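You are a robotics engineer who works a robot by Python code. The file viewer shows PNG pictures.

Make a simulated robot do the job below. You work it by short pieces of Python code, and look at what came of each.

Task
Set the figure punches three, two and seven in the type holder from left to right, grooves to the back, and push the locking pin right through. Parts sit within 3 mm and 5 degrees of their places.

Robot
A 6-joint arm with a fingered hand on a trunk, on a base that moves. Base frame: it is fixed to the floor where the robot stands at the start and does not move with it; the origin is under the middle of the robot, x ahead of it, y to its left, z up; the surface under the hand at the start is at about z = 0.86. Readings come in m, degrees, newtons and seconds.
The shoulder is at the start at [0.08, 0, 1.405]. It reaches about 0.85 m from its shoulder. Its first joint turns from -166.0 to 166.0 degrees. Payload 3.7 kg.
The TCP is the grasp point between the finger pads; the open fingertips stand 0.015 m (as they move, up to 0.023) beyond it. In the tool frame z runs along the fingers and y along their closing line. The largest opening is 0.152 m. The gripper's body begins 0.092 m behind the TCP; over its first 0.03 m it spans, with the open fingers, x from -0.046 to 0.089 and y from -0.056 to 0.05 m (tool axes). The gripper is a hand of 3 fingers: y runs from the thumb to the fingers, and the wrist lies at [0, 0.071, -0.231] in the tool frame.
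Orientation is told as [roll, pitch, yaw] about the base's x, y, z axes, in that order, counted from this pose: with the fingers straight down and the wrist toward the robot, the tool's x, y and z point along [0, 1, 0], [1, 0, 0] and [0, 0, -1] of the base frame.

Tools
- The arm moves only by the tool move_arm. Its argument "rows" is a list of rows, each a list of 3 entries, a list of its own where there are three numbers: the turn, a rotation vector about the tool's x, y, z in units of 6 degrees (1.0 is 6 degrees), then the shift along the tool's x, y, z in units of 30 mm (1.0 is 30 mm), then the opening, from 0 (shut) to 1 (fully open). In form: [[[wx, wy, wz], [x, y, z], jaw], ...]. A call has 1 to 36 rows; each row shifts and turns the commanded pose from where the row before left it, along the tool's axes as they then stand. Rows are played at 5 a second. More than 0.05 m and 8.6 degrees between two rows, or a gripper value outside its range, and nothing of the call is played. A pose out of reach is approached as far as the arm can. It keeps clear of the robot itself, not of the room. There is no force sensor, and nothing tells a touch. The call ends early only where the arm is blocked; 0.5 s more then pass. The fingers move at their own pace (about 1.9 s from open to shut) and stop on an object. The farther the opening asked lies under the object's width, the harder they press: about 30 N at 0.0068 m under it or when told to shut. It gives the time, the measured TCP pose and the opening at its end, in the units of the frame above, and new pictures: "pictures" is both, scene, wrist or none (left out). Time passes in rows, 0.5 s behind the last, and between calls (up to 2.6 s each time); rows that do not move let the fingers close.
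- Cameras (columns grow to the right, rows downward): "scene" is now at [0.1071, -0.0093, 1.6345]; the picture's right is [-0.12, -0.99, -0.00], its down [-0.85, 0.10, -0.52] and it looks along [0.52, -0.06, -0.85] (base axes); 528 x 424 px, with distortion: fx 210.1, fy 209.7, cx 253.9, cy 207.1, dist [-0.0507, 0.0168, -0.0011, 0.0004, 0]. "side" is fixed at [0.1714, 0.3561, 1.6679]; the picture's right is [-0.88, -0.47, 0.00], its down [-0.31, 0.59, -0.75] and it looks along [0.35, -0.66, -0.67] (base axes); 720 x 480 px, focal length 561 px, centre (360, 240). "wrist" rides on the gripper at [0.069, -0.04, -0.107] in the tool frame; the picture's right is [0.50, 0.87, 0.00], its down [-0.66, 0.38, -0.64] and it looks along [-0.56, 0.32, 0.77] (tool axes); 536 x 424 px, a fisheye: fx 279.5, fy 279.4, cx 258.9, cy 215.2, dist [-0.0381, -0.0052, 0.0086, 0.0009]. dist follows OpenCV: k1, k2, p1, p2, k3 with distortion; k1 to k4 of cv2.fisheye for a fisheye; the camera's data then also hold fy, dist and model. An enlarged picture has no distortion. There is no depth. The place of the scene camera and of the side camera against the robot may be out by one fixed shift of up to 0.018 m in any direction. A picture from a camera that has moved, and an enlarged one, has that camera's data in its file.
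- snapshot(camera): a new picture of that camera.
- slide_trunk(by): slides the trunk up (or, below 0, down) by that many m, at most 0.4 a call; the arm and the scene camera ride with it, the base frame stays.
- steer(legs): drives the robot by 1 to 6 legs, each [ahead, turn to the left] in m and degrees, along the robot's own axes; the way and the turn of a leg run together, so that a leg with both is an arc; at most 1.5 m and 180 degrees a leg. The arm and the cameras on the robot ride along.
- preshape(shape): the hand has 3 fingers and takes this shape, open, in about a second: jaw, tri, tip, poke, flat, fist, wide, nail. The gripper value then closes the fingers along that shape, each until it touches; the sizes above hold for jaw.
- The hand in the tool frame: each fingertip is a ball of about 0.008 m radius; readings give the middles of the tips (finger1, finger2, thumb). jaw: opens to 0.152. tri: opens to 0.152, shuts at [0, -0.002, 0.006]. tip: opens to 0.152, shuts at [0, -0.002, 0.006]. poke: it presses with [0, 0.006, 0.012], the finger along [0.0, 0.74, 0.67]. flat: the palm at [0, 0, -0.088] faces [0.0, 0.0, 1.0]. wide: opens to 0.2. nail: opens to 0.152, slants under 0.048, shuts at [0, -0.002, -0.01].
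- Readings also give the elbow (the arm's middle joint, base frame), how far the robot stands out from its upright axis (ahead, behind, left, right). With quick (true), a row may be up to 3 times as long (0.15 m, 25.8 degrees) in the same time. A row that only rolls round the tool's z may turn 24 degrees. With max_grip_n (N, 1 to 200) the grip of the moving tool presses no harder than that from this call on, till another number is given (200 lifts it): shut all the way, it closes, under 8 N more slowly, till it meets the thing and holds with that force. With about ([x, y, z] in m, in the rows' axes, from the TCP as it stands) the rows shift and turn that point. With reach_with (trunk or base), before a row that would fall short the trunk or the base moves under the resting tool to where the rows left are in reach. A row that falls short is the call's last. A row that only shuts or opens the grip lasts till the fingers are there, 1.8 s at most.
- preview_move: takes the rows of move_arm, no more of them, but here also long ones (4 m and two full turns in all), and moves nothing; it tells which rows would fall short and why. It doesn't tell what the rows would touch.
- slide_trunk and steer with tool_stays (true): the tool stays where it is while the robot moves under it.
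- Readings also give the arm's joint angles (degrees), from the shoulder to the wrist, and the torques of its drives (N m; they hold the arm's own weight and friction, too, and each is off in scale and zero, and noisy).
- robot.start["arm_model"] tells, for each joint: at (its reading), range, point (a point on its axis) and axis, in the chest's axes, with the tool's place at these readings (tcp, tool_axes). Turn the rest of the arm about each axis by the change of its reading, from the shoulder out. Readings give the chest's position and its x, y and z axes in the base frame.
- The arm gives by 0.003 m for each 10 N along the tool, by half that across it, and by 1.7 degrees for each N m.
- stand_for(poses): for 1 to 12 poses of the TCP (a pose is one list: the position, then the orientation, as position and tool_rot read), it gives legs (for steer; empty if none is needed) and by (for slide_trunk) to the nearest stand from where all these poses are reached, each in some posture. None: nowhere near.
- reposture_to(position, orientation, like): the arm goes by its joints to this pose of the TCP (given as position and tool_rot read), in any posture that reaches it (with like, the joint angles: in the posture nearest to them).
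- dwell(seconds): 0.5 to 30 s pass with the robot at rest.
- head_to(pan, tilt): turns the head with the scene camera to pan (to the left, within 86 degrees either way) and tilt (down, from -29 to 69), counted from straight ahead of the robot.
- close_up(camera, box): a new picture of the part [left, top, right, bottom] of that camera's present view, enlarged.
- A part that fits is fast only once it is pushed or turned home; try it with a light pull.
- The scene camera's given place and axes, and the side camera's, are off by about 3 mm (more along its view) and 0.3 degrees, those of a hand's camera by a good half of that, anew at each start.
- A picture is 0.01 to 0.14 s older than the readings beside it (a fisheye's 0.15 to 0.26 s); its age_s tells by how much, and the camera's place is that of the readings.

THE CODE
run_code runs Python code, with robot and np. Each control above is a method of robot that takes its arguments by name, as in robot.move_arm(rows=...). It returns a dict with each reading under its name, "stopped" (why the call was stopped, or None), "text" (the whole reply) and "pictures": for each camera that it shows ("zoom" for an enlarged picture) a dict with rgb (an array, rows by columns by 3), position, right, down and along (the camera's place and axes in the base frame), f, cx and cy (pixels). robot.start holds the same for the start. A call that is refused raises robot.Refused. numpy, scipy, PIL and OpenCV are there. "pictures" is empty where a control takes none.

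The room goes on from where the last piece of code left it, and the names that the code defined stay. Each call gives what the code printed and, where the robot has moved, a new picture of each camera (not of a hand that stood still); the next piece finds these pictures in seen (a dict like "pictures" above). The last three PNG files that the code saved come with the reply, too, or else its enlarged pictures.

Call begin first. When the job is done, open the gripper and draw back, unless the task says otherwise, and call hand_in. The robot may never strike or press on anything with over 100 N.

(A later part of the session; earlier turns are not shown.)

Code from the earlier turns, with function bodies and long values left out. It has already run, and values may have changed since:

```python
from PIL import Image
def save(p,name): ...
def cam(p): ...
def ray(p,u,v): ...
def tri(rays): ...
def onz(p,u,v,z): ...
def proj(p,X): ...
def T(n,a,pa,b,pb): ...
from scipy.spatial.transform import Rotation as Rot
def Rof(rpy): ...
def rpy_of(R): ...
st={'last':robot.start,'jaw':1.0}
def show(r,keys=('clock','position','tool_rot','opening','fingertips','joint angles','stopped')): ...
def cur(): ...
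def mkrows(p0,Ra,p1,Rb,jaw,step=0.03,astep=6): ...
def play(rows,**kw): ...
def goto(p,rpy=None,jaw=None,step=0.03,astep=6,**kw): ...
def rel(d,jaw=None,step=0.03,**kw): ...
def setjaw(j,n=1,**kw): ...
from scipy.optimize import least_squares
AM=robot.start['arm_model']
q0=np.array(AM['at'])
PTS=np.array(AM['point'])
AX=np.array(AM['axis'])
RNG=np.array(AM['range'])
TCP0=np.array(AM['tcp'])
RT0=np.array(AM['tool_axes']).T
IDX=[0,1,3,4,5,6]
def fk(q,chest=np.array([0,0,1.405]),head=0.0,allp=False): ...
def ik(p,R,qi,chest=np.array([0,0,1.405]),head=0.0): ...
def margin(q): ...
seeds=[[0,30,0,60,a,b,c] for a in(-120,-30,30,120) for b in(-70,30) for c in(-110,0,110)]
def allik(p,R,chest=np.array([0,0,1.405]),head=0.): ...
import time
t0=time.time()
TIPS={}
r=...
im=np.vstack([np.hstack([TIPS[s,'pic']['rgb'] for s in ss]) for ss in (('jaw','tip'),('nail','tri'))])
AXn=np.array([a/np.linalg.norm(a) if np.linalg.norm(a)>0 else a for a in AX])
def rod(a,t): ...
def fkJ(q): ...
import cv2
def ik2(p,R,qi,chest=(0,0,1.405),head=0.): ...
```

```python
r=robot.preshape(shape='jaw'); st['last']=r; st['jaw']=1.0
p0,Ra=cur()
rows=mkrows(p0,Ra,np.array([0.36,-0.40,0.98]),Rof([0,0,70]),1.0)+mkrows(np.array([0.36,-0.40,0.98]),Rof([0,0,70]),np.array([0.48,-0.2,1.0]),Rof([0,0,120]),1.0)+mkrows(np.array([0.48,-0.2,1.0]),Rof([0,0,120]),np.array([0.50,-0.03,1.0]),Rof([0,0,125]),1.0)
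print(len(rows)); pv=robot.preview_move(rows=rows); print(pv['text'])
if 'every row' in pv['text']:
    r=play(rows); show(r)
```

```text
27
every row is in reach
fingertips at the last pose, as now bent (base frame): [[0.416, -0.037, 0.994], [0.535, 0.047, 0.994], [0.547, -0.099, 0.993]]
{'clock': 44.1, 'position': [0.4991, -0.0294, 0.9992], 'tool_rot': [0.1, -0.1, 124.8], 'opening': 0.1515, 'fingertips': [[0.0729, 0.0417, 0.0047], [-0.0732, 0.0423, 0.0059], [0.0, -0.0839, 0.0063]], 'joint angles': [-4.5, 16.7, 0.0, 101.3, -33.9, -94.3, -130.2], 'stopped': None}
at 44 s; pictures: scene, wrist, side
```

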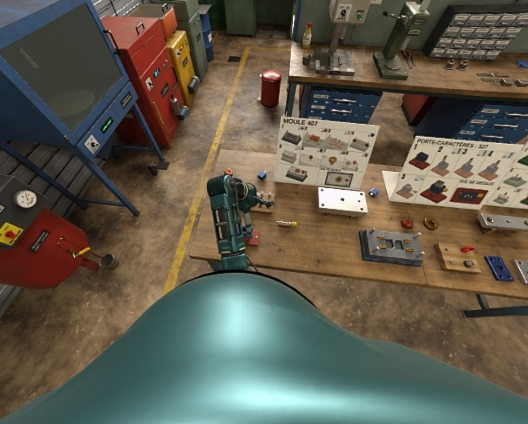

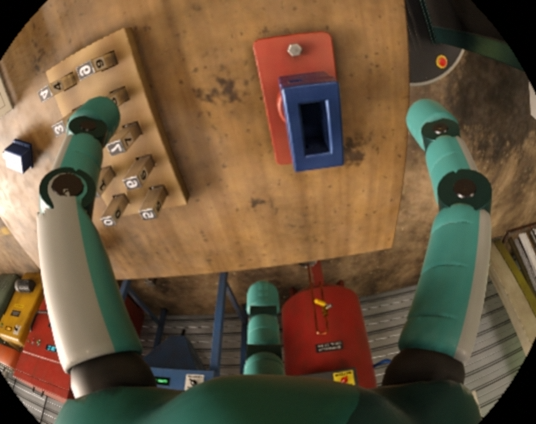

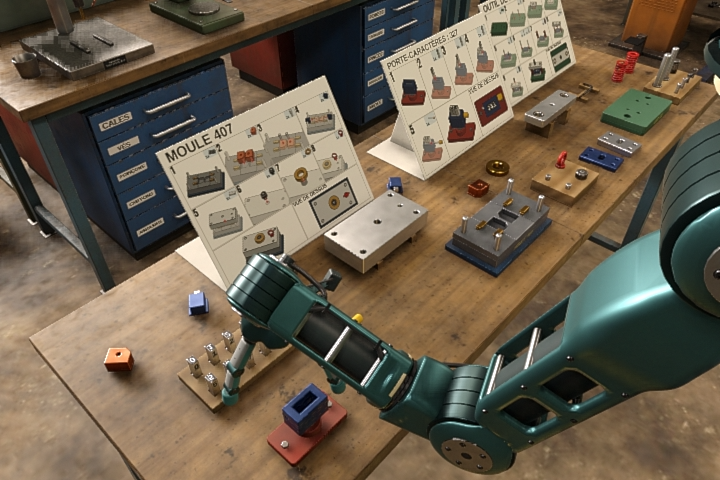

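```python
print(cam(seen['wrist']))
V={}
def wz(name,box,fn=None):
    r=robot.close_up(camera='wrist',box=[int(round(b)) for b in box]); p=r['pictures']['zoom']; p['tcp']=cur(); V[name]=p
    save(p,fn or name+'.png'); return p
def wcam(pos=None,R=None):
    if pos is None: pos,R=cur()
    return pos+R@WC_p, R@WC_R
pos,R=cur(); w=seen['wrist']
WC_p=R.T@(np.array(w['position'])-pos); WC_R=R.T@np.array([w['right'],w['down'],w['along']]).T
print(WC_p,WC_R)
KD=[-0.0381,-0.0052,0.0086,0.0009]
def fproj(X):
    o,Rc=wcam(); d=Rc.T@(np.array(X)-o); rr=np.hypot(d[0],d[1]); th=np.arctan2(rr,d[2])
    td=th*(1+KD[0]*th**2+KD[1]*th**4+KD[2]*th**6+KD[3]*th**8)
    return np.array([258.9+279.5*td*d[0]/rr,215.2+279.4*td*d[1]/rr])
def look(name,X,w=110):
    u,v=fproj(X); h=w*424/536
    u=np.clip(u,w/2,536-w/2); v=np.clip(v,h/2,424-h/2)
    return wz(name,[u-w/2,v-h/2,u+w/2,v+h/2])
p=look('h1',[0.463,-0.015,0.925],140); print(cam(p))
r=goto([0.44,-0.06,1.0]); show(r)
p=look('h2',[0.463,-0.015,0.925],140); print(cam(p))
r=goto([0.50,0.06,0.99],[0,0,125]); show(r)
p=look('h3',[0.463,-0.015,0.925],140); print(cam(p))
```

```text
{'position': array([ 0.4637, -0.1014,  1.1064]), 'right': array([-0.9043,  0.4269,  0.0016]), 'down': array([0.328 , 0.6922, 0.6428]), 'along': array([ 0.2733,  0.5819, -0.766 ]), 'f': 279.5, 'cx': 258.9, 'cy': 215.2, 'fy': 279.4, 'dist': array([-0.0381, -0.0052,  0.0086,  0.0009]), 'model': 'fisheye', 'age_s': 0.2}
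[ 0.0703 -0.0387 -0.1071] [[ 0.4989 -0.6633 -0.5579]
 [ 0.8666  0.3823  0.3205]
 [ 0.0008 -0.6433  0.7656]]
{'position': array([ 0.4637, -0.1014,  1.1064]), 'right': array([-0.9043,  0.4269,  0.0016]), 'down': array([0.328 , 0.6922, 0.6428]), 'along': array([ 0.2733,  0.5819, -0.766 ]), 'f': 901.5, 'cx': 63.4, 'cy': 572.4, 'age_s': 0.2, 'tcp': (array([ 0.4991, -0.0294,  0.9992]), array([[-0.8211, -0.5707, -0.0024],
       [-0.5707,  0.8211,  0.0004],
       [ 0.0017,  0.0017, -1.    ]]))}
{'clock': 45.1, 'position': [0.4388, -0.0593, 1.0005], 'tool_rot': [-0.2, 0.0, 124.8], 'opening': 0.1515, 'fingertips': [[0.0729, 0.0417, 0.0047], [-0.0732, 0.0423, 0.0059], [0.0, -0.0839, 0.0063]], 'joint angles': [0.3, 7.5, 0.0, 114.9, -31.9, -95.6, -135.9], 'stopped': None}
{'position': array([ 0.4046, -0.1322,  1.1066]), 'right': array([-0.9048,  0.4259, -0.0013]), 'down': array([0.3253, 0.6933, 0.6431]), 'along': array([ 0.2747,  0.5814, -0.7658]), 'f': 1013.5, 'cx': 287.6, 'cy': 352.7, 'age_s': 0.174, 'tcp': (array([ 0.4388, -0.0593,  1.0005]), array([[-0.8211, -0.5707,  0.0029],
       [-0.5707,  0.8211,  0.002 ],
       [-0.0035,  0.    , -1.    ]]))}
{'clock': 46.7, 'position': [0.5018, 0.0609, 0.9908], 'tool_rot': [0.3, 0.1, 125.3], 'opening': 0.1515, 'fingertips': [[0.0729, 0.0417, 0.0047], [-0.0732, 0.0423, 0.0059], [0.0, -0.0839, 0.0063]], 'joint angles': [-17.4, 19.5, 0.0, 95.0, -38.4, -98.1, -119.3], 'stopped': None}
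{'position': array([ 0.4684, -0.0116,  1.0982]), 'right': array([-0.9081,  0.4189,  0.0006]), 'down': array([0.3227, 0.6986, 0.6387]), 'along': array([ 0.2671,  0.5801, -0.7695]), 'f': 790.4, 'cx': 255.2, 'cy': 836.6, 'age_s': 0.197, 'tcp': (array([0.5018, 0.0609, 0.9908]), array([[-0.8161, -0.5779, -0.0033],
       [-0.5778,  0.8161, -0.0045],
       [ 0.0052, -0.0017, -1.    ]]))}
at 47 s; pictures: scene, wrist, side, h1.png, h2.png, h3.png
```

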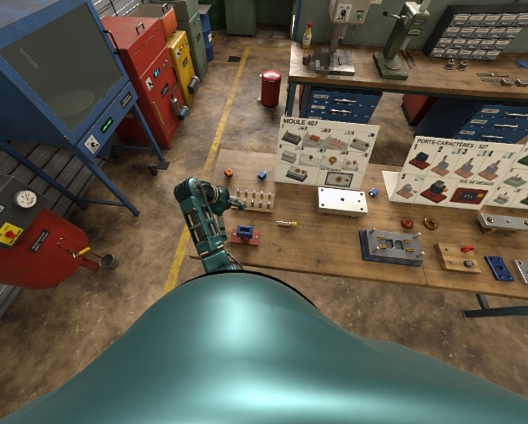

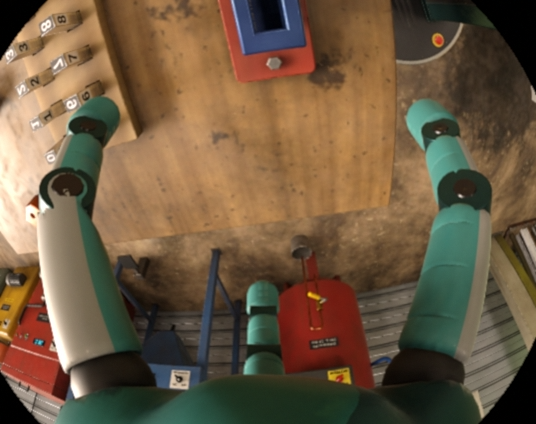

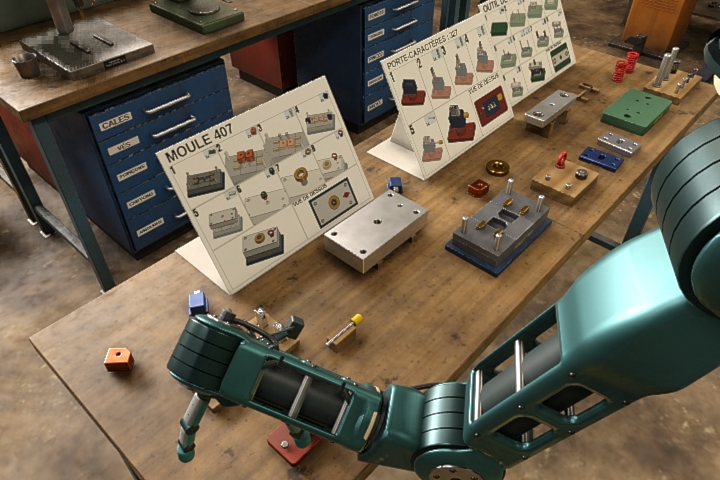

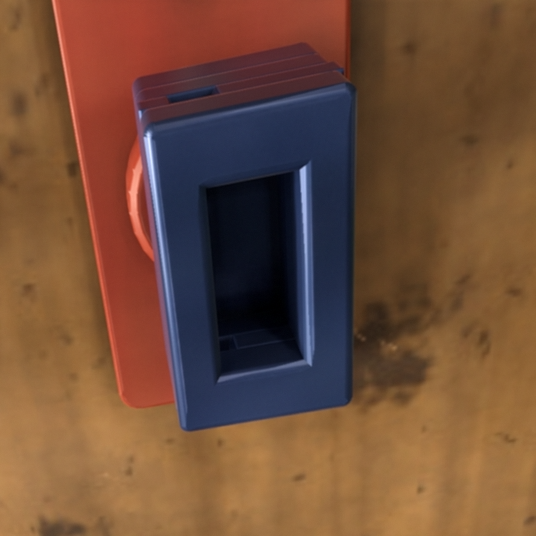

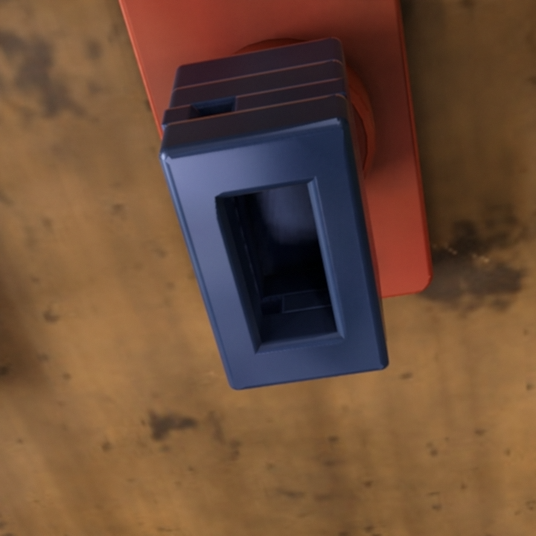

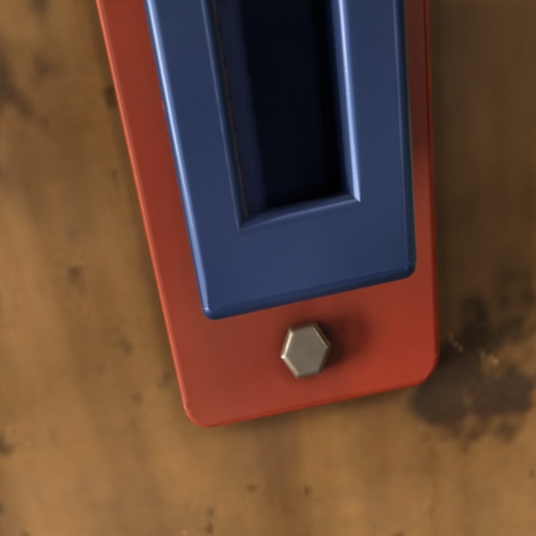

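```python
SP=robot.start['pictures']
def rayd(p,u,v):
    K=np.array([[p['f'],0,p['cx']],[0,p.get('fy',p['f']),p['cy']],[0,0,1.]])
    if 'dist' in p:
        if p.get('model')=='fisheye': x=cv2.fisheye.undistortPoints(np.array([[[u,v]]],float),K,np.array(p['dist'],float))[0,0]
        else: x=cv2.undistortPoints(np.array([[[u,v]]],float),K,np.array(p['dist'],float))[0,0]
    else: x=[(u-p['cx'])/p['f'],(v-p['cy'])/p['f']]
    d=np.array(p['right'])*x[0]+np.array(p['down'])*x[1]+np.array(p['along'])
    return np.array(p['position'],float),d/np.linalg.norm(d)
for n,a,b in (('sign LL',(232,295),(274,175)),('sign UL',(155,152),(282,106)),('sign UR',(325,76),(385,115)),('table FL',(0,0),(0,0)))[:3]:
    print(n,tri([rayd(SP['side'],*a),rayd(SP['scene'],*b)]))
def tcp_from_cam(p):
    Rc=np.array([p['right'],p['down'],p['along']]).T
    U,_,Vt=np.linalg.svd(Rc@WCn_R.T); R=U@Vt
    return np.array(p['position'])-R@WCn_p,R
a=np.radians(30);b=np.radians(40)
WCn_R=np.array([[np.sin(a),np.cos(a),0],[-np.cos(a)*np.cos(b),np.sin(a)*np.cos(b),-np.sin(b)],[-np.cos(a)*np.sin(b),np.sin(a)*np.sin(b),np.cos(b)]]).T
WCn_p=np.array([0.069,-0.04,-0.107])
for k in('h1','h2','h3'):
    p_,R_=tcp_from_cam(V[k]); print(k,p_,rpy_of(R_),V[k]['tcp'][0],rpy_of(V[k]['tcp'][1]))
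p_,R_=tcp_from_cam(SP['wrist']); print(p_,rpy_of(R_))
r=goto([0.60,-0.06,0.985],[0,0,130]); show(r)
p=look('r1',[0.635,-0.085,0.895],150); print(cam(p))
r=goto([0.66,-0.03,0.985],[0,0,145]); show(r)
p=look('r2',[0.635,-0.085,0.895],150); print(cam(p))
```

```text
sign LL (array([ 0.7399, -0.1797,  0.8644]), [4.6375931986922514e-05, 4.637593198684281e-05])
sign UL (array([ 0.8911, -0.2182,  1.1211]), [0.0009970846296868624, 0.0009970846296869598])
sign UR (array([ 0.7759, -0.6108,  1.1285]), [0.0018410823373436543, 0.0018410823373436799])
h1 [ 0.4975 -0.0291  0.9994] [  0.0432  -0.0837 124.728 ] [ 0.4991 -0.0294  0.9992] [  0.1  -0.1 124.8]
h2 [ 0.4386 -0.06    0.9996] [ -0.0555   0.0546 124.7967] [ 0.4388 -0.0593  1.0005] [ -0.2   0.  124.8]
h3 [0.5014 0.0604 0.9908] [  0.2845   0.1245 125.2363] [0.5018 0.0609 0.9908] [  0.3   0.1 125.3]
[ 0.3499 -0.4006  0.9218] [-0.0528 -0.0769  0.0356]
{'clock': 48.3, 'position': [0.5991, -0.0622, 0.9826], 'tool_rot': [-0.1, -0.4, 129.6], 'opening': 0.1515, 'fingertips': [[0.0729, 0.0417, 0.0047], [-0.0732, 0.0423, 0.0059], [0.0, -0.0839, 0.0063]], 'joint angles': [1.0, 32.2, 0.0, 71.8, -29.7, -77.5, -131.0], 'stopped': None}
{'position': array([ 0.5709, -0.1374,  1.0889]), 'right': array([-0.9375,  0.3481,  0.0062]), 'down': array([0.2691, 0.7132, 0.6472]), 'along': array([ 0.2209,  0.6084, -0.7623]), 'f': 796.6, 'cx': 483.8, 'cy': 600.4, 'age_s': 0.202, 'tcp': (array([ 0.5991, -0.0622,  0.9826]), array([[-0.7705, -0.6374, -0.0031],
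       [-0.6374,  0.7705,  0.0065],
       [-0.0017,  0.007 , -1.    ]]))}
{'clock': 49.4, 'position': [0.6565, -0.0289, 0.9851], 'tool_rot': [0.4, 0.0, 145.2], 'opening': 0.1515, 'fingertips': [[0.0729, 0.0417, 0.0047], [-0.0732, 0.0423, 0.0059], [0.0, -0.0839, 0.0063]], 'joint angles': [-1.4, 42.6, 0.0, 52.7, -25.5, -63.7, -139.1], 'stopped': None}
{'position': array([ 0.6514, -0.1083,  1.0925]), 'right': array([-0.9965,  0.0837,  0.0036]), 'down': array([0.0668, 0.7677, 0.6374]), 'along': array([ 0.0505,  0.6353, -0.7706]), 'f': 725.8, 'cx': 182.8, 'cy': 790.1, 'age_s': 0.173, 'tcp': (array([ 0.6565, -0.0289,  0.9851]), array([[-0.5707, -0.8211, -0.004 ],
       [-0.8211,  0.5707, -0.0057],
       [ 0.007 ,  0.    , -1.    ]]))}
at 49 s; pictures: scene, wrist, side, r1.png, r2.png
```

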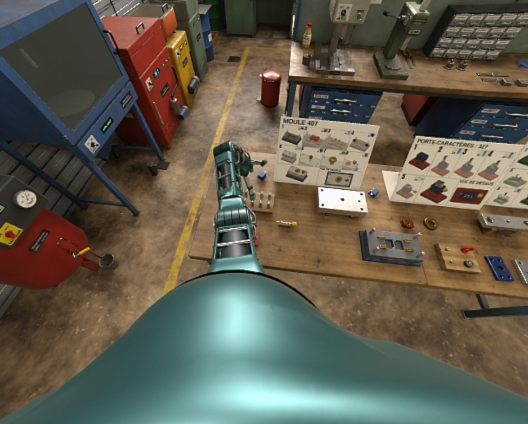

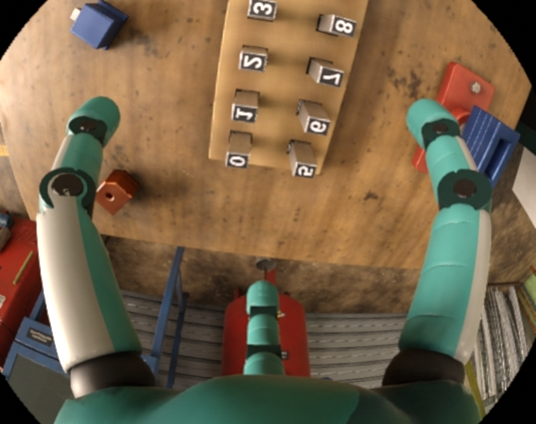

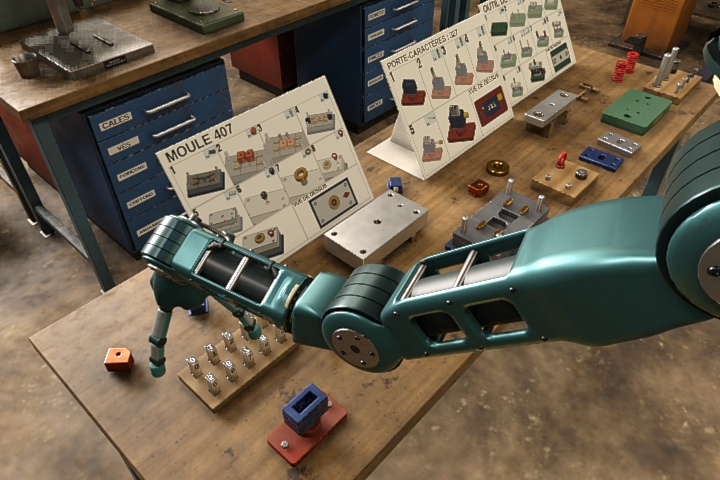

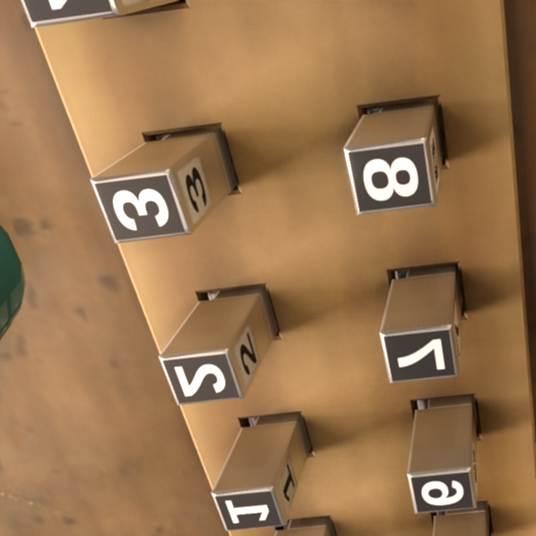

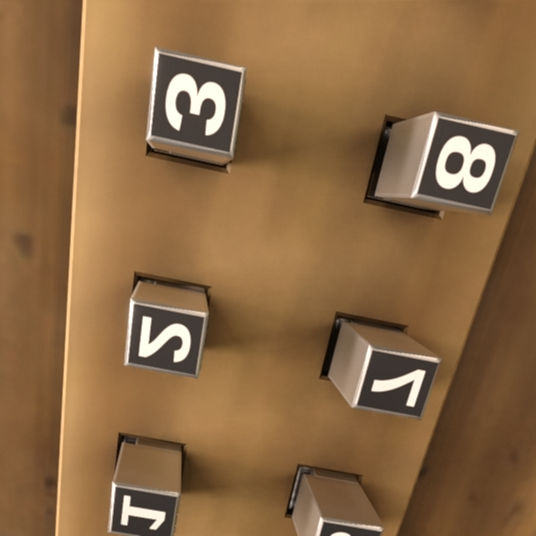

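```python
def TT(n,*obs):
    x,e=tri([ray(V[k],u,v) for k,u,v in obs]); print(n,x,np.round(e,4)); return x
def quad(P):
    P=np.array(P); c=P.mean(0)
    e1=(P[0]-P[1]+P[3]-P[2])/2; e2=(P[3]-P[0]+P[2]-P[1])/2
    print('  centre',c,'depth %.4f width %.4f'%(np.linalg.norm(e1),np.linalg.norm(e2)),'yaw %.1f %.1f'%(np.degrees(np.arctan2(e1[1],e1[0])),np.degrees(np.arctan2(e2[1],e2[0]))-90)); return c
D={'3':([(91,180),(168,170),(189,233),(116,243)],[(155,48),(246,68),(233,156),(146,139)]),
'2':([(160,358),(226,349),(243,397),(179,405)],[(129,304),(208,315),(197,378),(124,366)]),
'7':([(380,336),(456,326),(457,376),(388,384)],[(369,347),(440,361),(420,419),(352,407)]),
'8':([(344,149),(427,139),(436,205),(357,214)],[(436,112),(517,131),(490,213),(415,196)])}
PC={}
for k,(a,b) in D.items():
    PC[k]=quad([TT(k,('r1',*x),('r2',*y)) for x,y in zip(a,b)])
print('slot outer')
P=[TT('BR',('h1',199,183),('h2',215,194)),TT('FR',('h1',311,162),('h2',317,176)),TT('FL',('h1',313,366),('h2',345,340),('h3',361,202)),TT('BL',('h1',216,383),('h2',254,353),('h3',238,233))]
quad(P)
print('slot inner')
P=[TT('BR',('h1',206,187),('h2',222,197)),TT('FR',('h1',299,170),('h2',307,183)),TT('FL',('h1',302,359),('h2',336,332),('h3',347,193)),TT('BL',('h1',221,374),('h2',260,343),('h3',247,216))]
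quad(P)
TT('rackhole 2',('r1',196,291),('r2',134,272));TT('rackhole 2',('r1',266,283),('r2',211,286))
```

```text
3 [ 0.6541 -0.1276  0.9183] [0.0006 0.0006]
3 [ 0.6389 -0.1239  0.9189] [0.0006 0.0006]
3 [ 0.6416 -0.1128  0.9191] [0.0006 0.0006]
3 [ 0.6569 -0.1163  0.9182] [0.0005 0.0005]
  centre [ 0.6479 -0.1201  0.9186] depth 0.0157 width 0.0115 yaw -13.3 -13.8
2 [ 0.6633 -0.0922  0.9177] [0.0007 0.0007]
2 [ 0.6476 -0.0893  0.9194] [0.0008 0.0008]
2 [ 0.6505 -0.078   0.9187] [0.0006 0.0006]
2 [ 0.6656 -0.0814  0.9183] [0.0005 0.0005]
  centre [ 0.6568 -0.0852  0.9185] depth 0.0157 width 0.0113 yaw -11.7 -13.5
7 [ 0.6148 -0.0805  0.9194] [0.0003 0.0003]
7 [ 0.599  -0.076   0.9167] [0.0001 0.0001]
7 [ 0.6026 -0.0659  0.919 ] [0.0004 0.0004]
7 [ 0.6177 -0.0698  0.9198] [0.0005 0.0005]
  centre [ 0.6085 -0.0731  0.9187] depth 0.0161 width 0.0110 yaw -15.2 -17.3
8 [ 0.6058 -0.1154  0.9188] [0.0004 0.0004]
8 [ 0.5907 -0.1115  0.9177] [0.0002 0.0002]
8 [ 0.5935 -0.1003  0.918 ] [0.0003 0.0003]
8 [ 0.6084 -0.1043  0.9197] [0.0006 0.0006]
  centre [ 0.5996 -0.1079  0.9186] depth 0.0156 width 0.0115 yaw -14.8 -13.5
slot outer
BR [ 0.4629 -0.0431  0.9318] [0.0002 0.0002]
FR [ 0.443  -0.0376  0.9308] [0.0001 0.0001]
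FL [ 0.4536 -0.0016  0.9372] [0.0007 0.001  0.0008]
BL [ 0.4731 -0.0063  0.9369] [0.0006 0.0008 0.0007]
  centre [ 0.4581 -0.0221  0.9342] depth 0.0203 width 0.0383 yaw -14.6 -15.9
slot inner
BR [ 0.462  -0.0419  0.9318] [0.0002 0.0002]
FR [ 0.4454 -0.0372  0.9311] [0.0001 0.0001]
FL [ 0.4551 -0.0034  0.9358] [0.0008 0.0011 0.0009]
BL [ 0.4711 -0.0075  0.9361] [0.001  0.001  0.0006]
  centre [ 0.4584 -0.0225  0.9337] depth 0.0169 width 0.0357 yaw -15.2 -15.4
rackhole 2 [ 0.6636 -0.0948  0.8815] [0.0006 0.0006]
rackhole 2 [ 0.6456 -0.0906  0.8822] [0.0005 0.0005]
at 49 s; pictures: none, as the robot has not moved
```

```python
tg=[([0.458,-0.022,0.955],76),([0.458,-0.022,1.03],76),([0.648,-0.12,0.915],76),([0.657,-0.085,0.915],76),([0.657,-0.085,1.0],76),([0.49,-0.24,0.89],76)]
t0=time.time();res=[]
for sx in (-0.02,0.03,0.08,0.13,0.18,0.23):
  for sy in (0,0.1,0.2,0.3):
    best=None
    for dz in (0.07,0.02,-0.03,-0.08):
        m=[]
        for p,yaw in tg:
            q,e=ik2(p,Rof([0,0,yaw]),[20,40,0,60,-35,-90,-100],(sx-0.08,sy,1.405+dz))
            m.append(margin(q) if e<1e-3 else -50)
        if best is None or min(m)>min(best[1]): best=(dz,m)
    print(sx,sy,best[0],np.round(best[1]))
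print(time.time()-t0)
```

```text
-0.02 0 0.07 [ 14.   1. -50. -50. -50. -50.]
-0.02 0.1 0.07 [ 21.   8. -50. -50. -50. -50.]
-0.02 0.2 0.07 [ 33.  19. -50. -50. -50. -50.]
-0.02 0.3 0.07 [-50.  34. -50. -50. -50. -50.]
0.03 0 0.07 [  6.  -5. -50. -50. -50. -50.]
0.03 0.1 0.07 [ 15.   3. -50. -50. -50. -50.]
0.03 0.2 0.07 [ 25.  13. -50. -50. -50. -50.]
0.03 0.3 0.07 [ 39.  25. -50. -50. -50. -50.]
0.08 0 0.07 [  2.  -9. -50. -50. -50.  38.]
0.08 0.1 0.07 [ 11.  -0. -50. -50. -50. -50.]
0.08 0.2 0.07 [ 21.  10. -50. -50. -50. -50.]
0.08 0.3 0.07 [ 33.  21. -50. -50. -50. -50.]
0.13 0 -0.03 [-16. -24.  18.  17.   4.  17.]
0.13 0.1 -0.03 [ -6. -15.  27.  27.  13.  29.]
0.13 0.2 0.07 [ 20.   8. -50. -50. -50. -50.]
0.13 0.3 0.07 [ 31.  19. -50. -50. -50. -50.]
0.18 0 0.07 [ -4. -15.  28.  27.  10.  33.]
0.18 0.1 0.07 [ 8. -3. 20. 21. 19. 45.]
0.18 0.2 -0.03 [ 4. -8. 34. 30. 16. 40.]
0.18 0.3 0.07 [ 30.  18. -50. -50. -50. -50.]
0.23 0 0.07 [ -5. -17.  20.  18.   4.  33.]
0.23 0.1 0.07 [ 9. -3. 31. 28. 14. 44.]
0.23 0.2 0.07 [21.  8. 28. 36. 25. 44.]
0.23 0.3 -0.03 [14.  1. 22. 38. 25. 25.]
8.57843828201294
at 49 s; pictures: none, as the robot has not moved
```

```python
for p,_ in tg:
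  for yaw in (196,136):
    s=''
    for dz in (0.05,0,-0.05,-0.1):
        q,e=ik2(p,Rof([0,0,yaw]),[5,40,0,60,0,-70,-yaw],(0,0,1.405+dz))
        s+=' | %s %s m%.0f'%(np.round(q[IDX]).astype(int).tolist(),'' if e<1e-3 else 'FAIL',margin(q))
    print(p,yaw,s)
r=goto([0.56,-0.05,1.0],[0,0,150],jaw=0.16); r=setjaw(0.16,6); show(r)
p=wz('f1',[90,110,290,290])
r=robot.close_up(camera='side',box=[180,270,330,400]); save(r['pictures']['zoom'],'a.png')
def toolcam(p):
    q=dict(p); q['position']=WCn_p; q['right'],q['down'],q['along']=WCn_R.T; return q
```

```text
[0.458, -0.022, 0.955] 196  | [8, 4, 109, 15, -76, 158]  m14 | [8, 7, 117, 15, -86, 160]  m12 | [8, 11, 123, 15, -97, 163]  m9 | [8, 17, 128, 16, -107, 166]  m6
[0.458, -0.022, 0.955] 136  | [-5, 6, 106, -29, -84, -136]  m31 | [-5, 9, 114, -29, -93, -141]  m22 | [-5, 14, 120, -30, -103, -146]  m12 | [-5, 19, 125, -31, -112, -152]  m3
[0.458, -0.022, 1.03] 196  | [8, 9, 120, 15, -91, 162]  m10 | [8, 14, 126, 15, -102, 165]  m7 | [8, 21, 130, 16, -113, 168]  m2 | [8, 29, 132, 18, -123, 171]  m-8
[0.458, -0.022, 1.03] 136  | [-5, 11, 117, -29, -98, -143]  m17 | [-5, 16, 122, -30, -107, -149]  m8 | [-5, 23, 127, -33, -116, -155]  m-1 | [-5, 30, 129, -36, -124, -161]  m-9
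[0.648, -0.12, 0.915] 196  | [16, 48, 25, 30, -42, 131]  m23 | [16, 43, 48, 24, -57, 142]  m30 | [16, 42, 59, 21, -68, 146]  m26 | [16, 44, 67, 20, -76, 150]  m22
[0.648, -0.12, 0.915] 136  | [8, 52, 18, -35, -41, -123]  m16 | [8, 43, 46, -26, -59, -136]  m36 | [8, 43, 58, -24, -69, -142]  m30 | [8, 45, 66, -23, -77, -146]  m26
[0.657, -0.085, 0.915] 196  | [12, 49, 24, 28, -39, 136]  m22 | [12, 43, 48, 21, -56, 146]  m26 | [12, 42, 59, 19, -66, 150]  m22 | [12, 44, 67, 18, -75, 153]  m19
[0.657, -0.085, 0.915] 136  | [4, 54, 14, -39, -41, -116] FAIL m12 | [4, 45, 43, -29, -59, -131]  m41 | [4, 44, 56, -26, -69, -137]  m35 | [4, 46, 64, -25, -78, -142]  m30
[0.657, -0.085, 1.0] 196  | [12, 42, 56, 20, -63, 149]  m23 | [12, 43, 65, 18, -73, 153]  m19 | [12, 46, 71, 18, -81, 155]  m17 | [12, 50, 74, 17, -88, 157]  m15
[0.657, -0.085, 1.0] 136  | [4, 44, 52, -27, -66, -136]  m36 | [4, 45, 62, -25, -75, -140]  m32 | [4, 48, 68, -25, -83, -144]  m28 | [4, 51, 71, -24, -90, -147]  m25
[0.49, -0.24, 0.89] 196  | [37, 23, 67, 34, -67, 120]  m48 | [37, 23, 78, 32, -77, 126]  m38 | [37, 24, 87, 31, -85, 131]  m30 | [37, 27, 94, 31, -93, 136]  m22
[0.49, -0.24, 0.89] 136  | [28, 19, 74, -13, -54, -160]  m12 | [28, 19, 84, -11, -65, -163]  m9 | [28, 21, 93, -11, -75, -165]  m7 | [28, 24, 100, -10, -84, -167]  m5
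{'clock': 52.3, 'position': [0.5639, -0.0511, 0.9989], 'tool_rot': [0.0, 0.4, 149.9], 'opening': 0.0247, 'fingertips': [[0.0162, 0.01, 0.0063], [-0.017, 0.0101, 0.0057], [0.0, -0.0209, 0.0055]], 'joint angles': [2.1, 23.2, 0.0, 90.7, -18.0, -77.6, -153.9], 'stopped': None}
at 52 s; pictures: scene, wrist, side, f1.png, a.png
```

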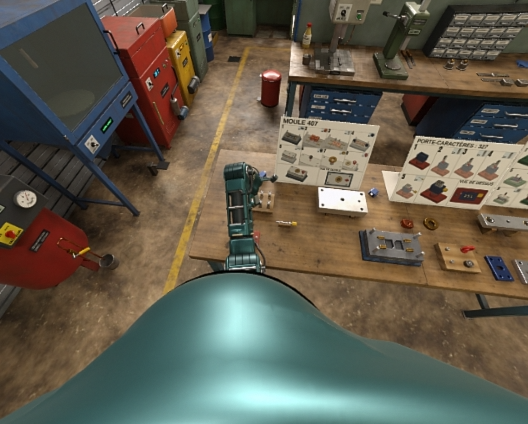

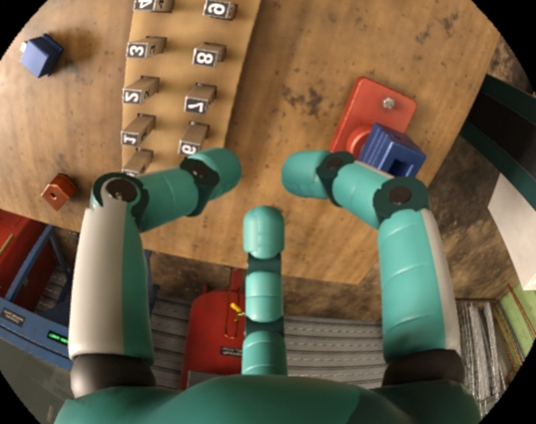

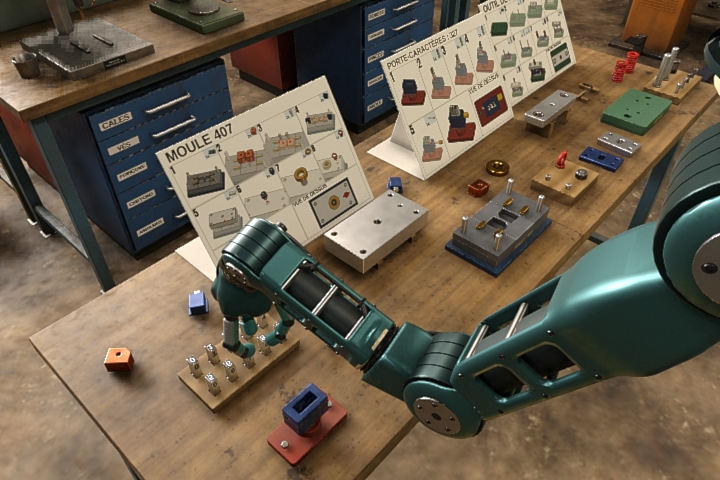

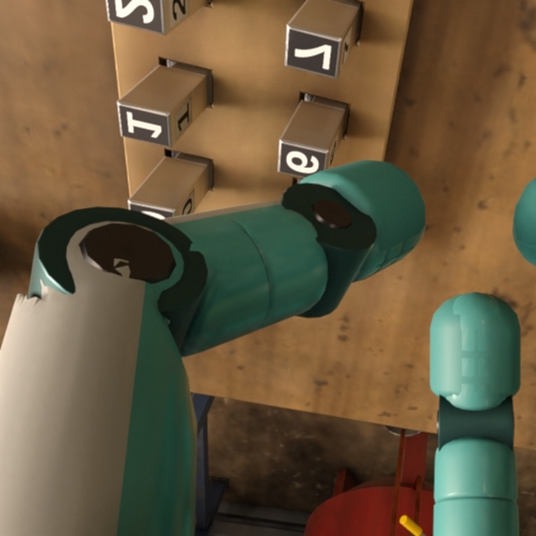

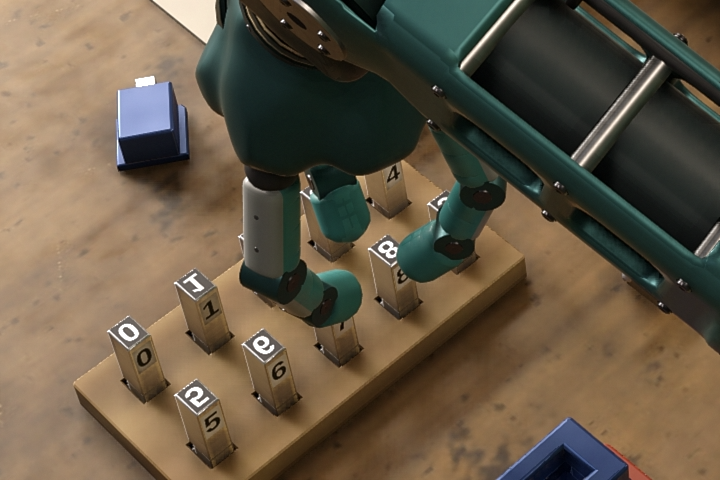

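```python
tc=toolcam(V['f1'])
def onplane(p,u,v,n,c):
    o,d=ray(p,u,v); n=np.array(n,float); return o+d*(c-n@o)/(n@d)
for n,uv,x in (('PIP cap',(128,252),0.011),('DIP cap',(331,214),0.010),('tip edge',(426,215),0.0),('tip top',(375,161),0.0),('tip centre guess',(385,205),0)):
    print(n,onplane(tc,*uv,[1,0,0],x))
from PIL import ImageDraw
def overlay(p,polys,fn,scale=2,pts=()):
    im=Image.fromarray(np.asarray(p['rgb']).astype('uint8')); im=im.resize((im.width*scale,im.height*scale),Image.LANCZOS); d=ImageDraw.Draw(im)
    for P,col in polys:
        d.line([tuple((proj(p,x)+0.0)*scale) for x in P],fill=col,width=1)
    for x,col in pts:
        u,v=proj(p,x)*scale; d.ellipse([u-2,v-2,u+2,v+2],outline=col)
    im.save(fn)
def sphere(p,c,r):
    c=np.array(c);d=c-np.array(p['position']);d/=np.linalg.norm(d);a=np.cross(d,[0.3,0.5,0.8]);a/=np.linalg.norm(a);b=np.cross(d,a)
    return [c+r*(np.cos(t)*a+np.sin(t)*b) for t in np.linspace(0,2*np.pi,40)]
overlay(tc,[(sphere(tc,c,0.008),'red') for c in st['last']['fingertips']],'a.png',pts=[(c,'red') for c in st['last']['fingertips']])
```

```text
PIP cap [ 0.011  -0.0544 -0.044 ]
DIP cap [ 0.01   -0.0322 -0.0149]
tip edge [ 0.     -0.0102  0.0176]
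tip top [ 0.     -0.0248  0.0305]
tip centre guess [ 0.     -0.0203  0.0135]
at 52 s; pictures: a.png
```

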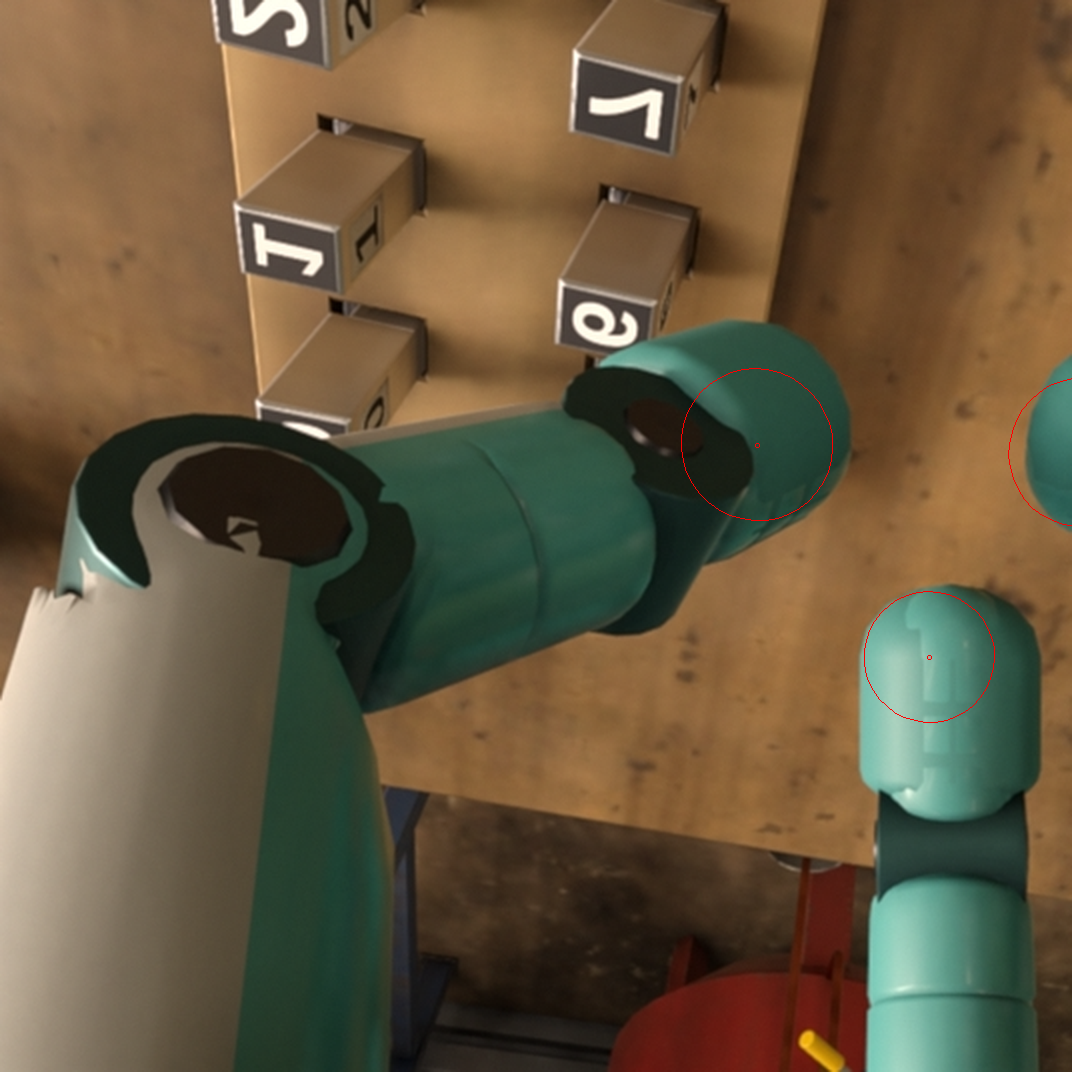

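```python
r=goto([0.50,-0.06,1.05],[0,0,150]); show(r)
q,e=ik2([0.50,-0.06,1.05],Rof([0,0,196]),[10,20,0,95,18,-80,155],(0,0,1.455)); print(q,e)
try:
    r=robot.reposture_to(position=[0.50,-0.06,1.05],orientation=[0,0,-164],like=[float(x) for x in q]); st['last']=r; show(r); print(r['text'])
except robot.Refused as ex: print('refused',ex)
```

```text
{'clock': 53.3, 'position': [0.4987, -0.061, 1.0511], 'tool_rot': [-0.6, 0.2, 150.0], 'opening': 0.025, 'fingertips': [[0.0185, 0.0099, 0.0051], [-0.017, 0.0101, 0.0057], [0.0, -0.0209, 0.0055]], 'joint angles': [4.4, 17.3, 0.0, 112.9, -15.8, -92.8, -160.3], 'stopped': None}
[ 12.7678  17.6821   0.     111.9992  18.0533 -93.1767 158.2265] 0.000149136110928674
{'clock': 59.8, 'position': [0.5011, -0.0603, 1.0493], 'tool_rot': [-0.2, -0.2, -164.2], 'opening': 0.025, 'fingertips': [[0.0185, 0.0099, 0.0051], [-0.017, 0.0101, 0.0057], [0.0, -0.0209, 0.0055]], 'joint angles': [12.8, 17.8, 0.0, 111.9, 18.0, -93.4, 158.5], 'stopped': None}
clock: 59.8
position: [0.5011, -0.0603, 1.0493]
tool_rot: [-0.2, -0.2, -164.2]
opening: 0.025
shape: jaw
fingertips: [[0.0185, 0.0099, 0.0051], [-0.017, 0.0101, 0.0057], [0.0, -0.0209, 0.0055]]
joint angles: [12.8, 17.8, 0.0, 111.9, 18.0, -93.4, 158.5]
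joint torques: [-0.13, 15.52, 0.02, 3.81, 0.36, 0.84, -0.14]
elbow: [0.2138, -0.0327, 1.139]
trunk travel left (down, up): [-0.815, 0.025]
robot x, y, heading: [-0.0, -0.0007, 0.1]
stands out: [0.582, 0.268, 0.304, 0.304]
chest position: [-0.0002, 0.0001, 1.4538]
chest axes: [[1.0, 0.0, -0.0001], [0.0, 1.0, 0.0], [0.0001, 0.0, 1.0]]
head pan, tilt: [-6.7, 58.6]
at 60 s; pictures: scene, wrist, side
```

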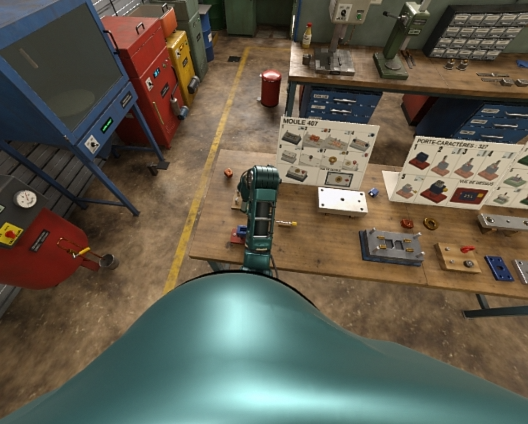

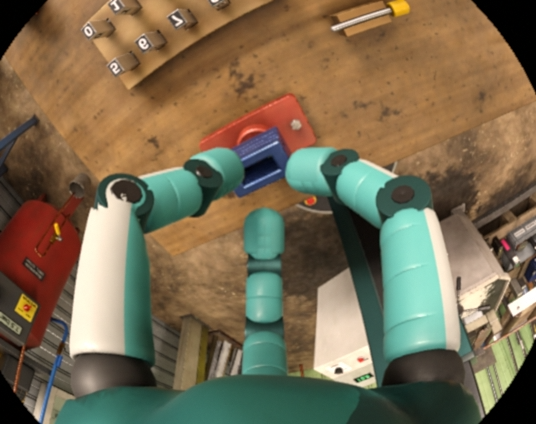

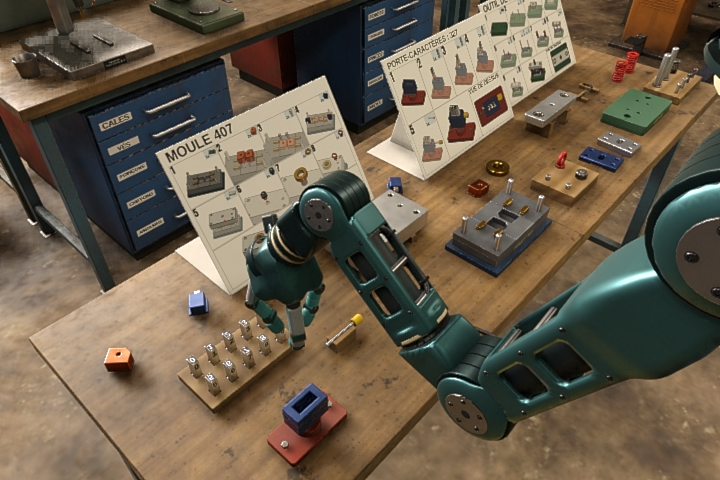

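```python
r=robot.slide_trunk(by=-0.03); st['last']=r; show(r)
CMD={'p':np.array([0.50,-0.06,1.02]),'R':Rof([0,0,196])}
def go(p=None,rpy=None,jaw=None,step=0.025,astep=5,hold=1,R=None,**kw):
    p1=CMD['p'] if p is None else np.array(p,float); Rb=R if R is not None else (CMD['R'] if rpy is None else Rof(rpy))
    j=st['jaw'] if jaw is None else jaw
    rows=mkrows(CMD['p'],CMD['R'],p1,Rb,j,step,astep)+[[[0,0,0],[0,0,0],float(j)]]*hold
    r=play(rows,**kw); CMD['p']=p1.copy(); CMD['R']=Rb.copy()
    print('cmd',p1,np.round(rpy_of(Rb),1),'| meas',r['position'],r['tool_rot'],'open',r['opening'])
    return r
def mv(d,**kw): return go(CMD['p']+np.array(d,float),**kw)
def camtcp(p):
    a,b=tcp_from_cam(p); print('   camtcp',a,np.round(rpy_of(b),2)); return a,b
Hc=np.array([0.458,-0.022,0.935])
go([0.46,-0.025,1.0],jaw=0.7,hold=2); camtcp(look('h4',Hc,120))
go([0.49,-0.06,0.975],hold=2); camtcp(look('h5',Hc,130))
go([0.42,-0.02,0.975],[0,0,205],hold=2); camtcp(look('h6',Hc,130))
```

```text
{'clock': 60.9, 'position': [0.5005, -0.0597, 1.0208], 'tool_rot': [-0.1, -0.1, -164.1], 'opening': 0.025, 'fingertips': [[0.0185, 0.0099, 0.0051], [-0.017, 0.0101, 0.0057], [0.0, -0.0209, 0.0055]], 'joint angles': [12.8, 17.8, 0.0, 112.0, 18.0, -93.4, 158.4], 'stopped': None}
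cmd [ 0.46  -0.025  1.   ] [   0.    0. -164.] | meas [0.4608, -0.0256, 1.0001] [0.0, -0.1, -164.2] open 0.1041
   camtcp [ 0.4593 -0.0251  1.0002] [   0.     -0.21 -164.16]
cmd [ 0.49  -0.06   0.975] [   0.    0. -164.] | meas [0.4908, -0.0595, 0.9751] [-0.1, -0.2, -164.2] open 0.1057
   camtcp [ 0.4887 -0.0598  0.9748] [  -0.07   -0.17 -164.05]
cmd [ 0.42  -0.02   0.975] [   0.    0. -155.] | meas [0.4207, -0.0199, 0.9754] [0.0, -0.3, -155.1] open 0.1057
   camtcp [ 0.4205 -0.0206  0.9746] [  -0.11   -0.29 -155.15]
at 65 s; pictures: scene, wrist, side, h4.png, h5.png, h6.png
```

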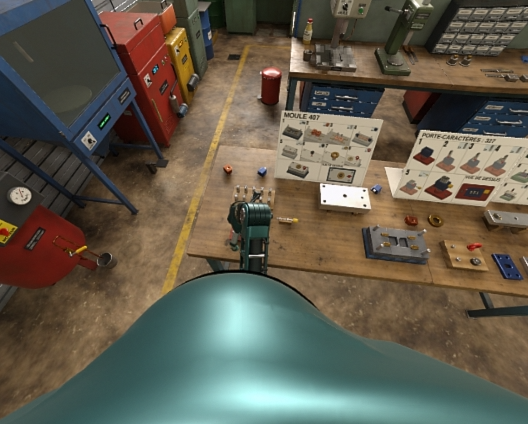

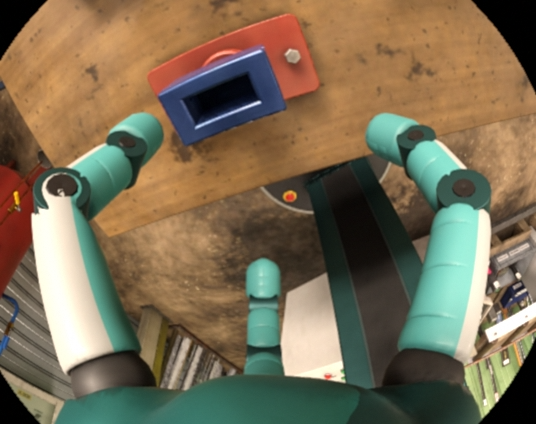

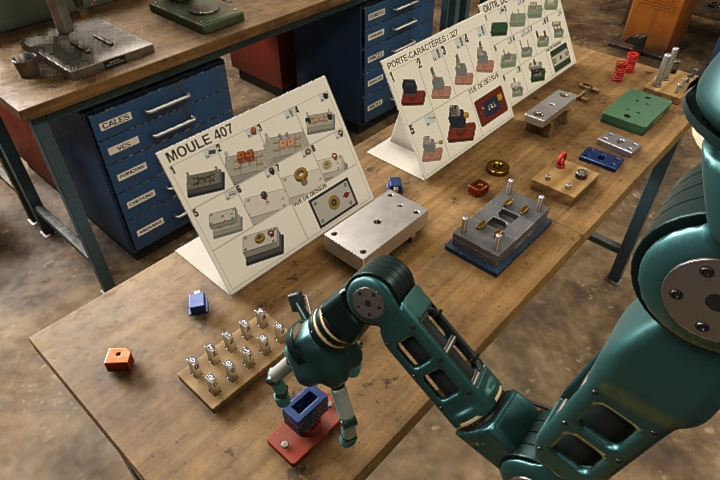

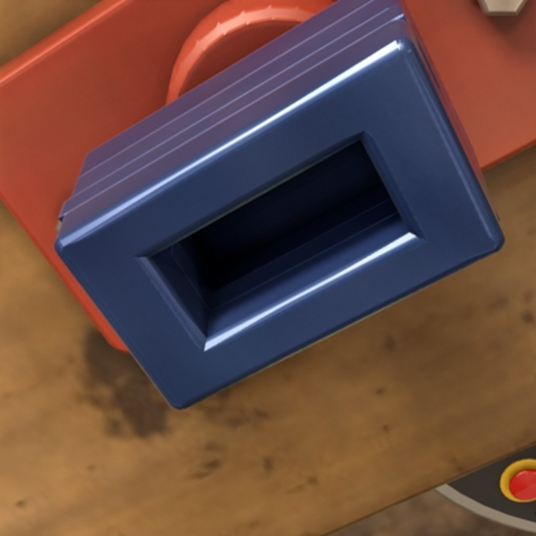

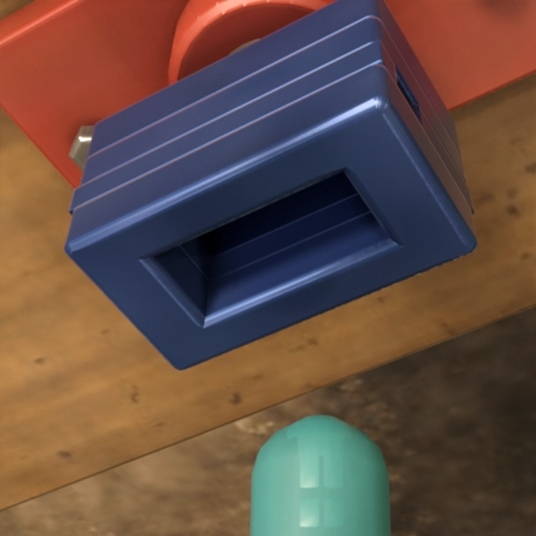

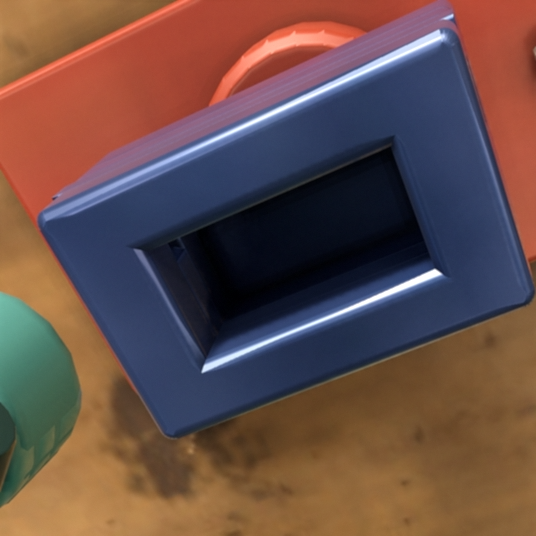

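```python
OBS={'h4':{'BL':(134,257),'BR':(365,130),'FR':(428,239),'FL':(203,351)},
'h5':{'BL':(139,258),'BR':(347,167),'FR':(402,245),'FL':(202,327)},
'h6':{'BL':(133,248),'BR':(394,135),'FR':(448,276),'FL':(201,373)},
'h1':{'BR':(199,183),'FR':(311,162),'FL':(313,366),'BL':(216,383)},
'h2':{'BR':(215,194),'FR':(317,176),'FL':(345,340),'BL':(254,353)},
'h3':{'FL':(361,202),'BL':(238,233)}}
SG={'BL':(1,1),'BR':(1,-1),'FR':(-1,-1),'FL':(-1,1)}
def Rz(a): return rod([0,0,1],np.radians(a))
def corr(p,dt,dr,dp=np.zeros(3),dw=np.zeros(3)):
    q=dict(p); Rc=np.array([p['right'],p['down'],p['along']]).T
    q['position']=np.array(p['position'])+Rc@dt+dp
    Rn=cv2.Rodrigues(np.array(dw,float))[0]@Rc@cv2.Rodrigues(np.array(dr,float))[0]
    q['right'],q['down'],q['along']=Rn.T; return q
keys=list(OBS)
def resid(x,verbose=False):
    c=x[:3];yaw=x[3];Dp,W=x[4:6];dt=x[6:9];dr=x[9:12];out=[dt/0.002,dr/np.radians(0.2)]
    for i,k in enumerate(keys):
        dp=x[12+6*i:15+6*i];dw=x[15+6*i:18+6*i];out+=[dp/0.0003,dw/np.radians(0.05)]
        q=corr(V[k],dt,dr,dp,dw)
        for n,uv in OBS[k].items():
            e=proj(q,c+Rz(yaw)@np.array([SG[n][0]*Dp/2,SG[n][1]*W/2,0]))-uv; out.append(e/1.2)
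            if verbose: print(k,n,np.round(e,1),end='; ')
        if verbose: print(np.round(dp*1000,2))
    # far finger must lie in the plane of symmetry
    tcq=corr(toolcam(V['f1']),dt,dr); out.append([(proj(tcq,[-0.0170,0.0098,0.0])[0]-475)/2])
    return np.concatenate(out)
x0=np.r_[0.458,-0.022,0.935,-14,0.02,0.039,np.zeros(6+6*len(keys))]
s=least_squares(resid,x0,x_scale=np.r_[[1e-3]*3,1,[1e-3]*(len(x0)-4)]); resid(s.x,True)
cov=np.linalg.inv(s.jac.T@s.jac); print(s.x[:12],np.sqrt(np.diag(cov))[:12],s.cost)
DT=s.x[6:9];DR=s.x[9:12]
```

```text
h4 BL [ 2.6 -0.4]; h4 BR [ 1.1 -1.4]; h4 FR [-4.9  0.5]; h4 FL [0.  1.6]; [ 0.23  0.42 -0.18]
h5 BL [ 0.4 -0.6]; h5 BR [ 0.6 -2.8]; h5 FR [-0.3  0.6]; h5 FL [-0.6  1.5]; [ 0.31 -0.42 -0.28]
h6 BL [-1.3 -0.5]; h6 BR [ 2.6 -1.2]; h6 FR [-0.5  2.3]; h6 FL [-0.2  0.8]; [-0.52 -0.05  0.39]
h1 BR [ 0.4 -0.4]; h1 FR [-0.2 -0.8]; h1 FL [0.  0.6]; h1 BL [ 0.8 -0.5]; [-0.47 -0.29 -0.09]
h2 BR [-1.3  0.5]; h2 FR [-2.9  2.4]; h2 FL [ 0.5 -0.4]; h2 BL [ 2.4 -1. ]; [0.7  0.21 0.21]
h3 FL [-0.2  1.7]; h3 BL [ 1.  -1.8]; [-0.25  0.12 -0.04]
[  0.4617  -0.0222   0.9379 -14.9004   0.0196   0.0404  -0.0016   0.0018
   0.0016  -0.0025  -0.007    0.001 ] [0.0003 0.0003 0.0021 0.172  0.0001 0.0002 0.0005 0.0013 0.0016 0.0029
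 0.0027 0.0025] 51.12844601713648
at 65 s; pictures: none, as the robot has not moved
```

```python
def cc(k): return corr(V[k],DT,DR)
go([0.50,-0.05,1.0],[0,0,196],hold=0)
go([0.60,-0.07,0.975],hold=3); camtcp(look('r3',[0.64,-0.095,0.91],150))
go([0.645,-0.10,0.965],hold=3); camtcp(look('r4',[0.64,-0.095,0.91],150))
```

```text
cmd [ 0.5  -0.05  1.  ] [   0.    0. -164.] | meas [0.4994, -0.0486, 0.9989] [-0.1, -0.1, -163.7] open 0.1057
cmd [ 0.6   -0.07   0.975] [   0.    0. -164.] | meas [0.5991, -0.0683, 0.9742] [0.0, -0.1, -164.2] open 0.1057
   camtcp [ 0.5988 -0.0695  0.9751] [  -0.13   -0.09 -164.2 ]
cmd [ 0.645 -0.1    0.965] [   0.    0. -164.] | meas [0.6451, -0.0995, 0.9672] [0.0, -0.1, -164.2] open 0.1057
   camtcp [ 0.6439 -0.0999  0.9645] [  -0.11   -0.11 -164.18]
at 69 s; pictures: scene, wrist, side, r3.png, r4.png
```

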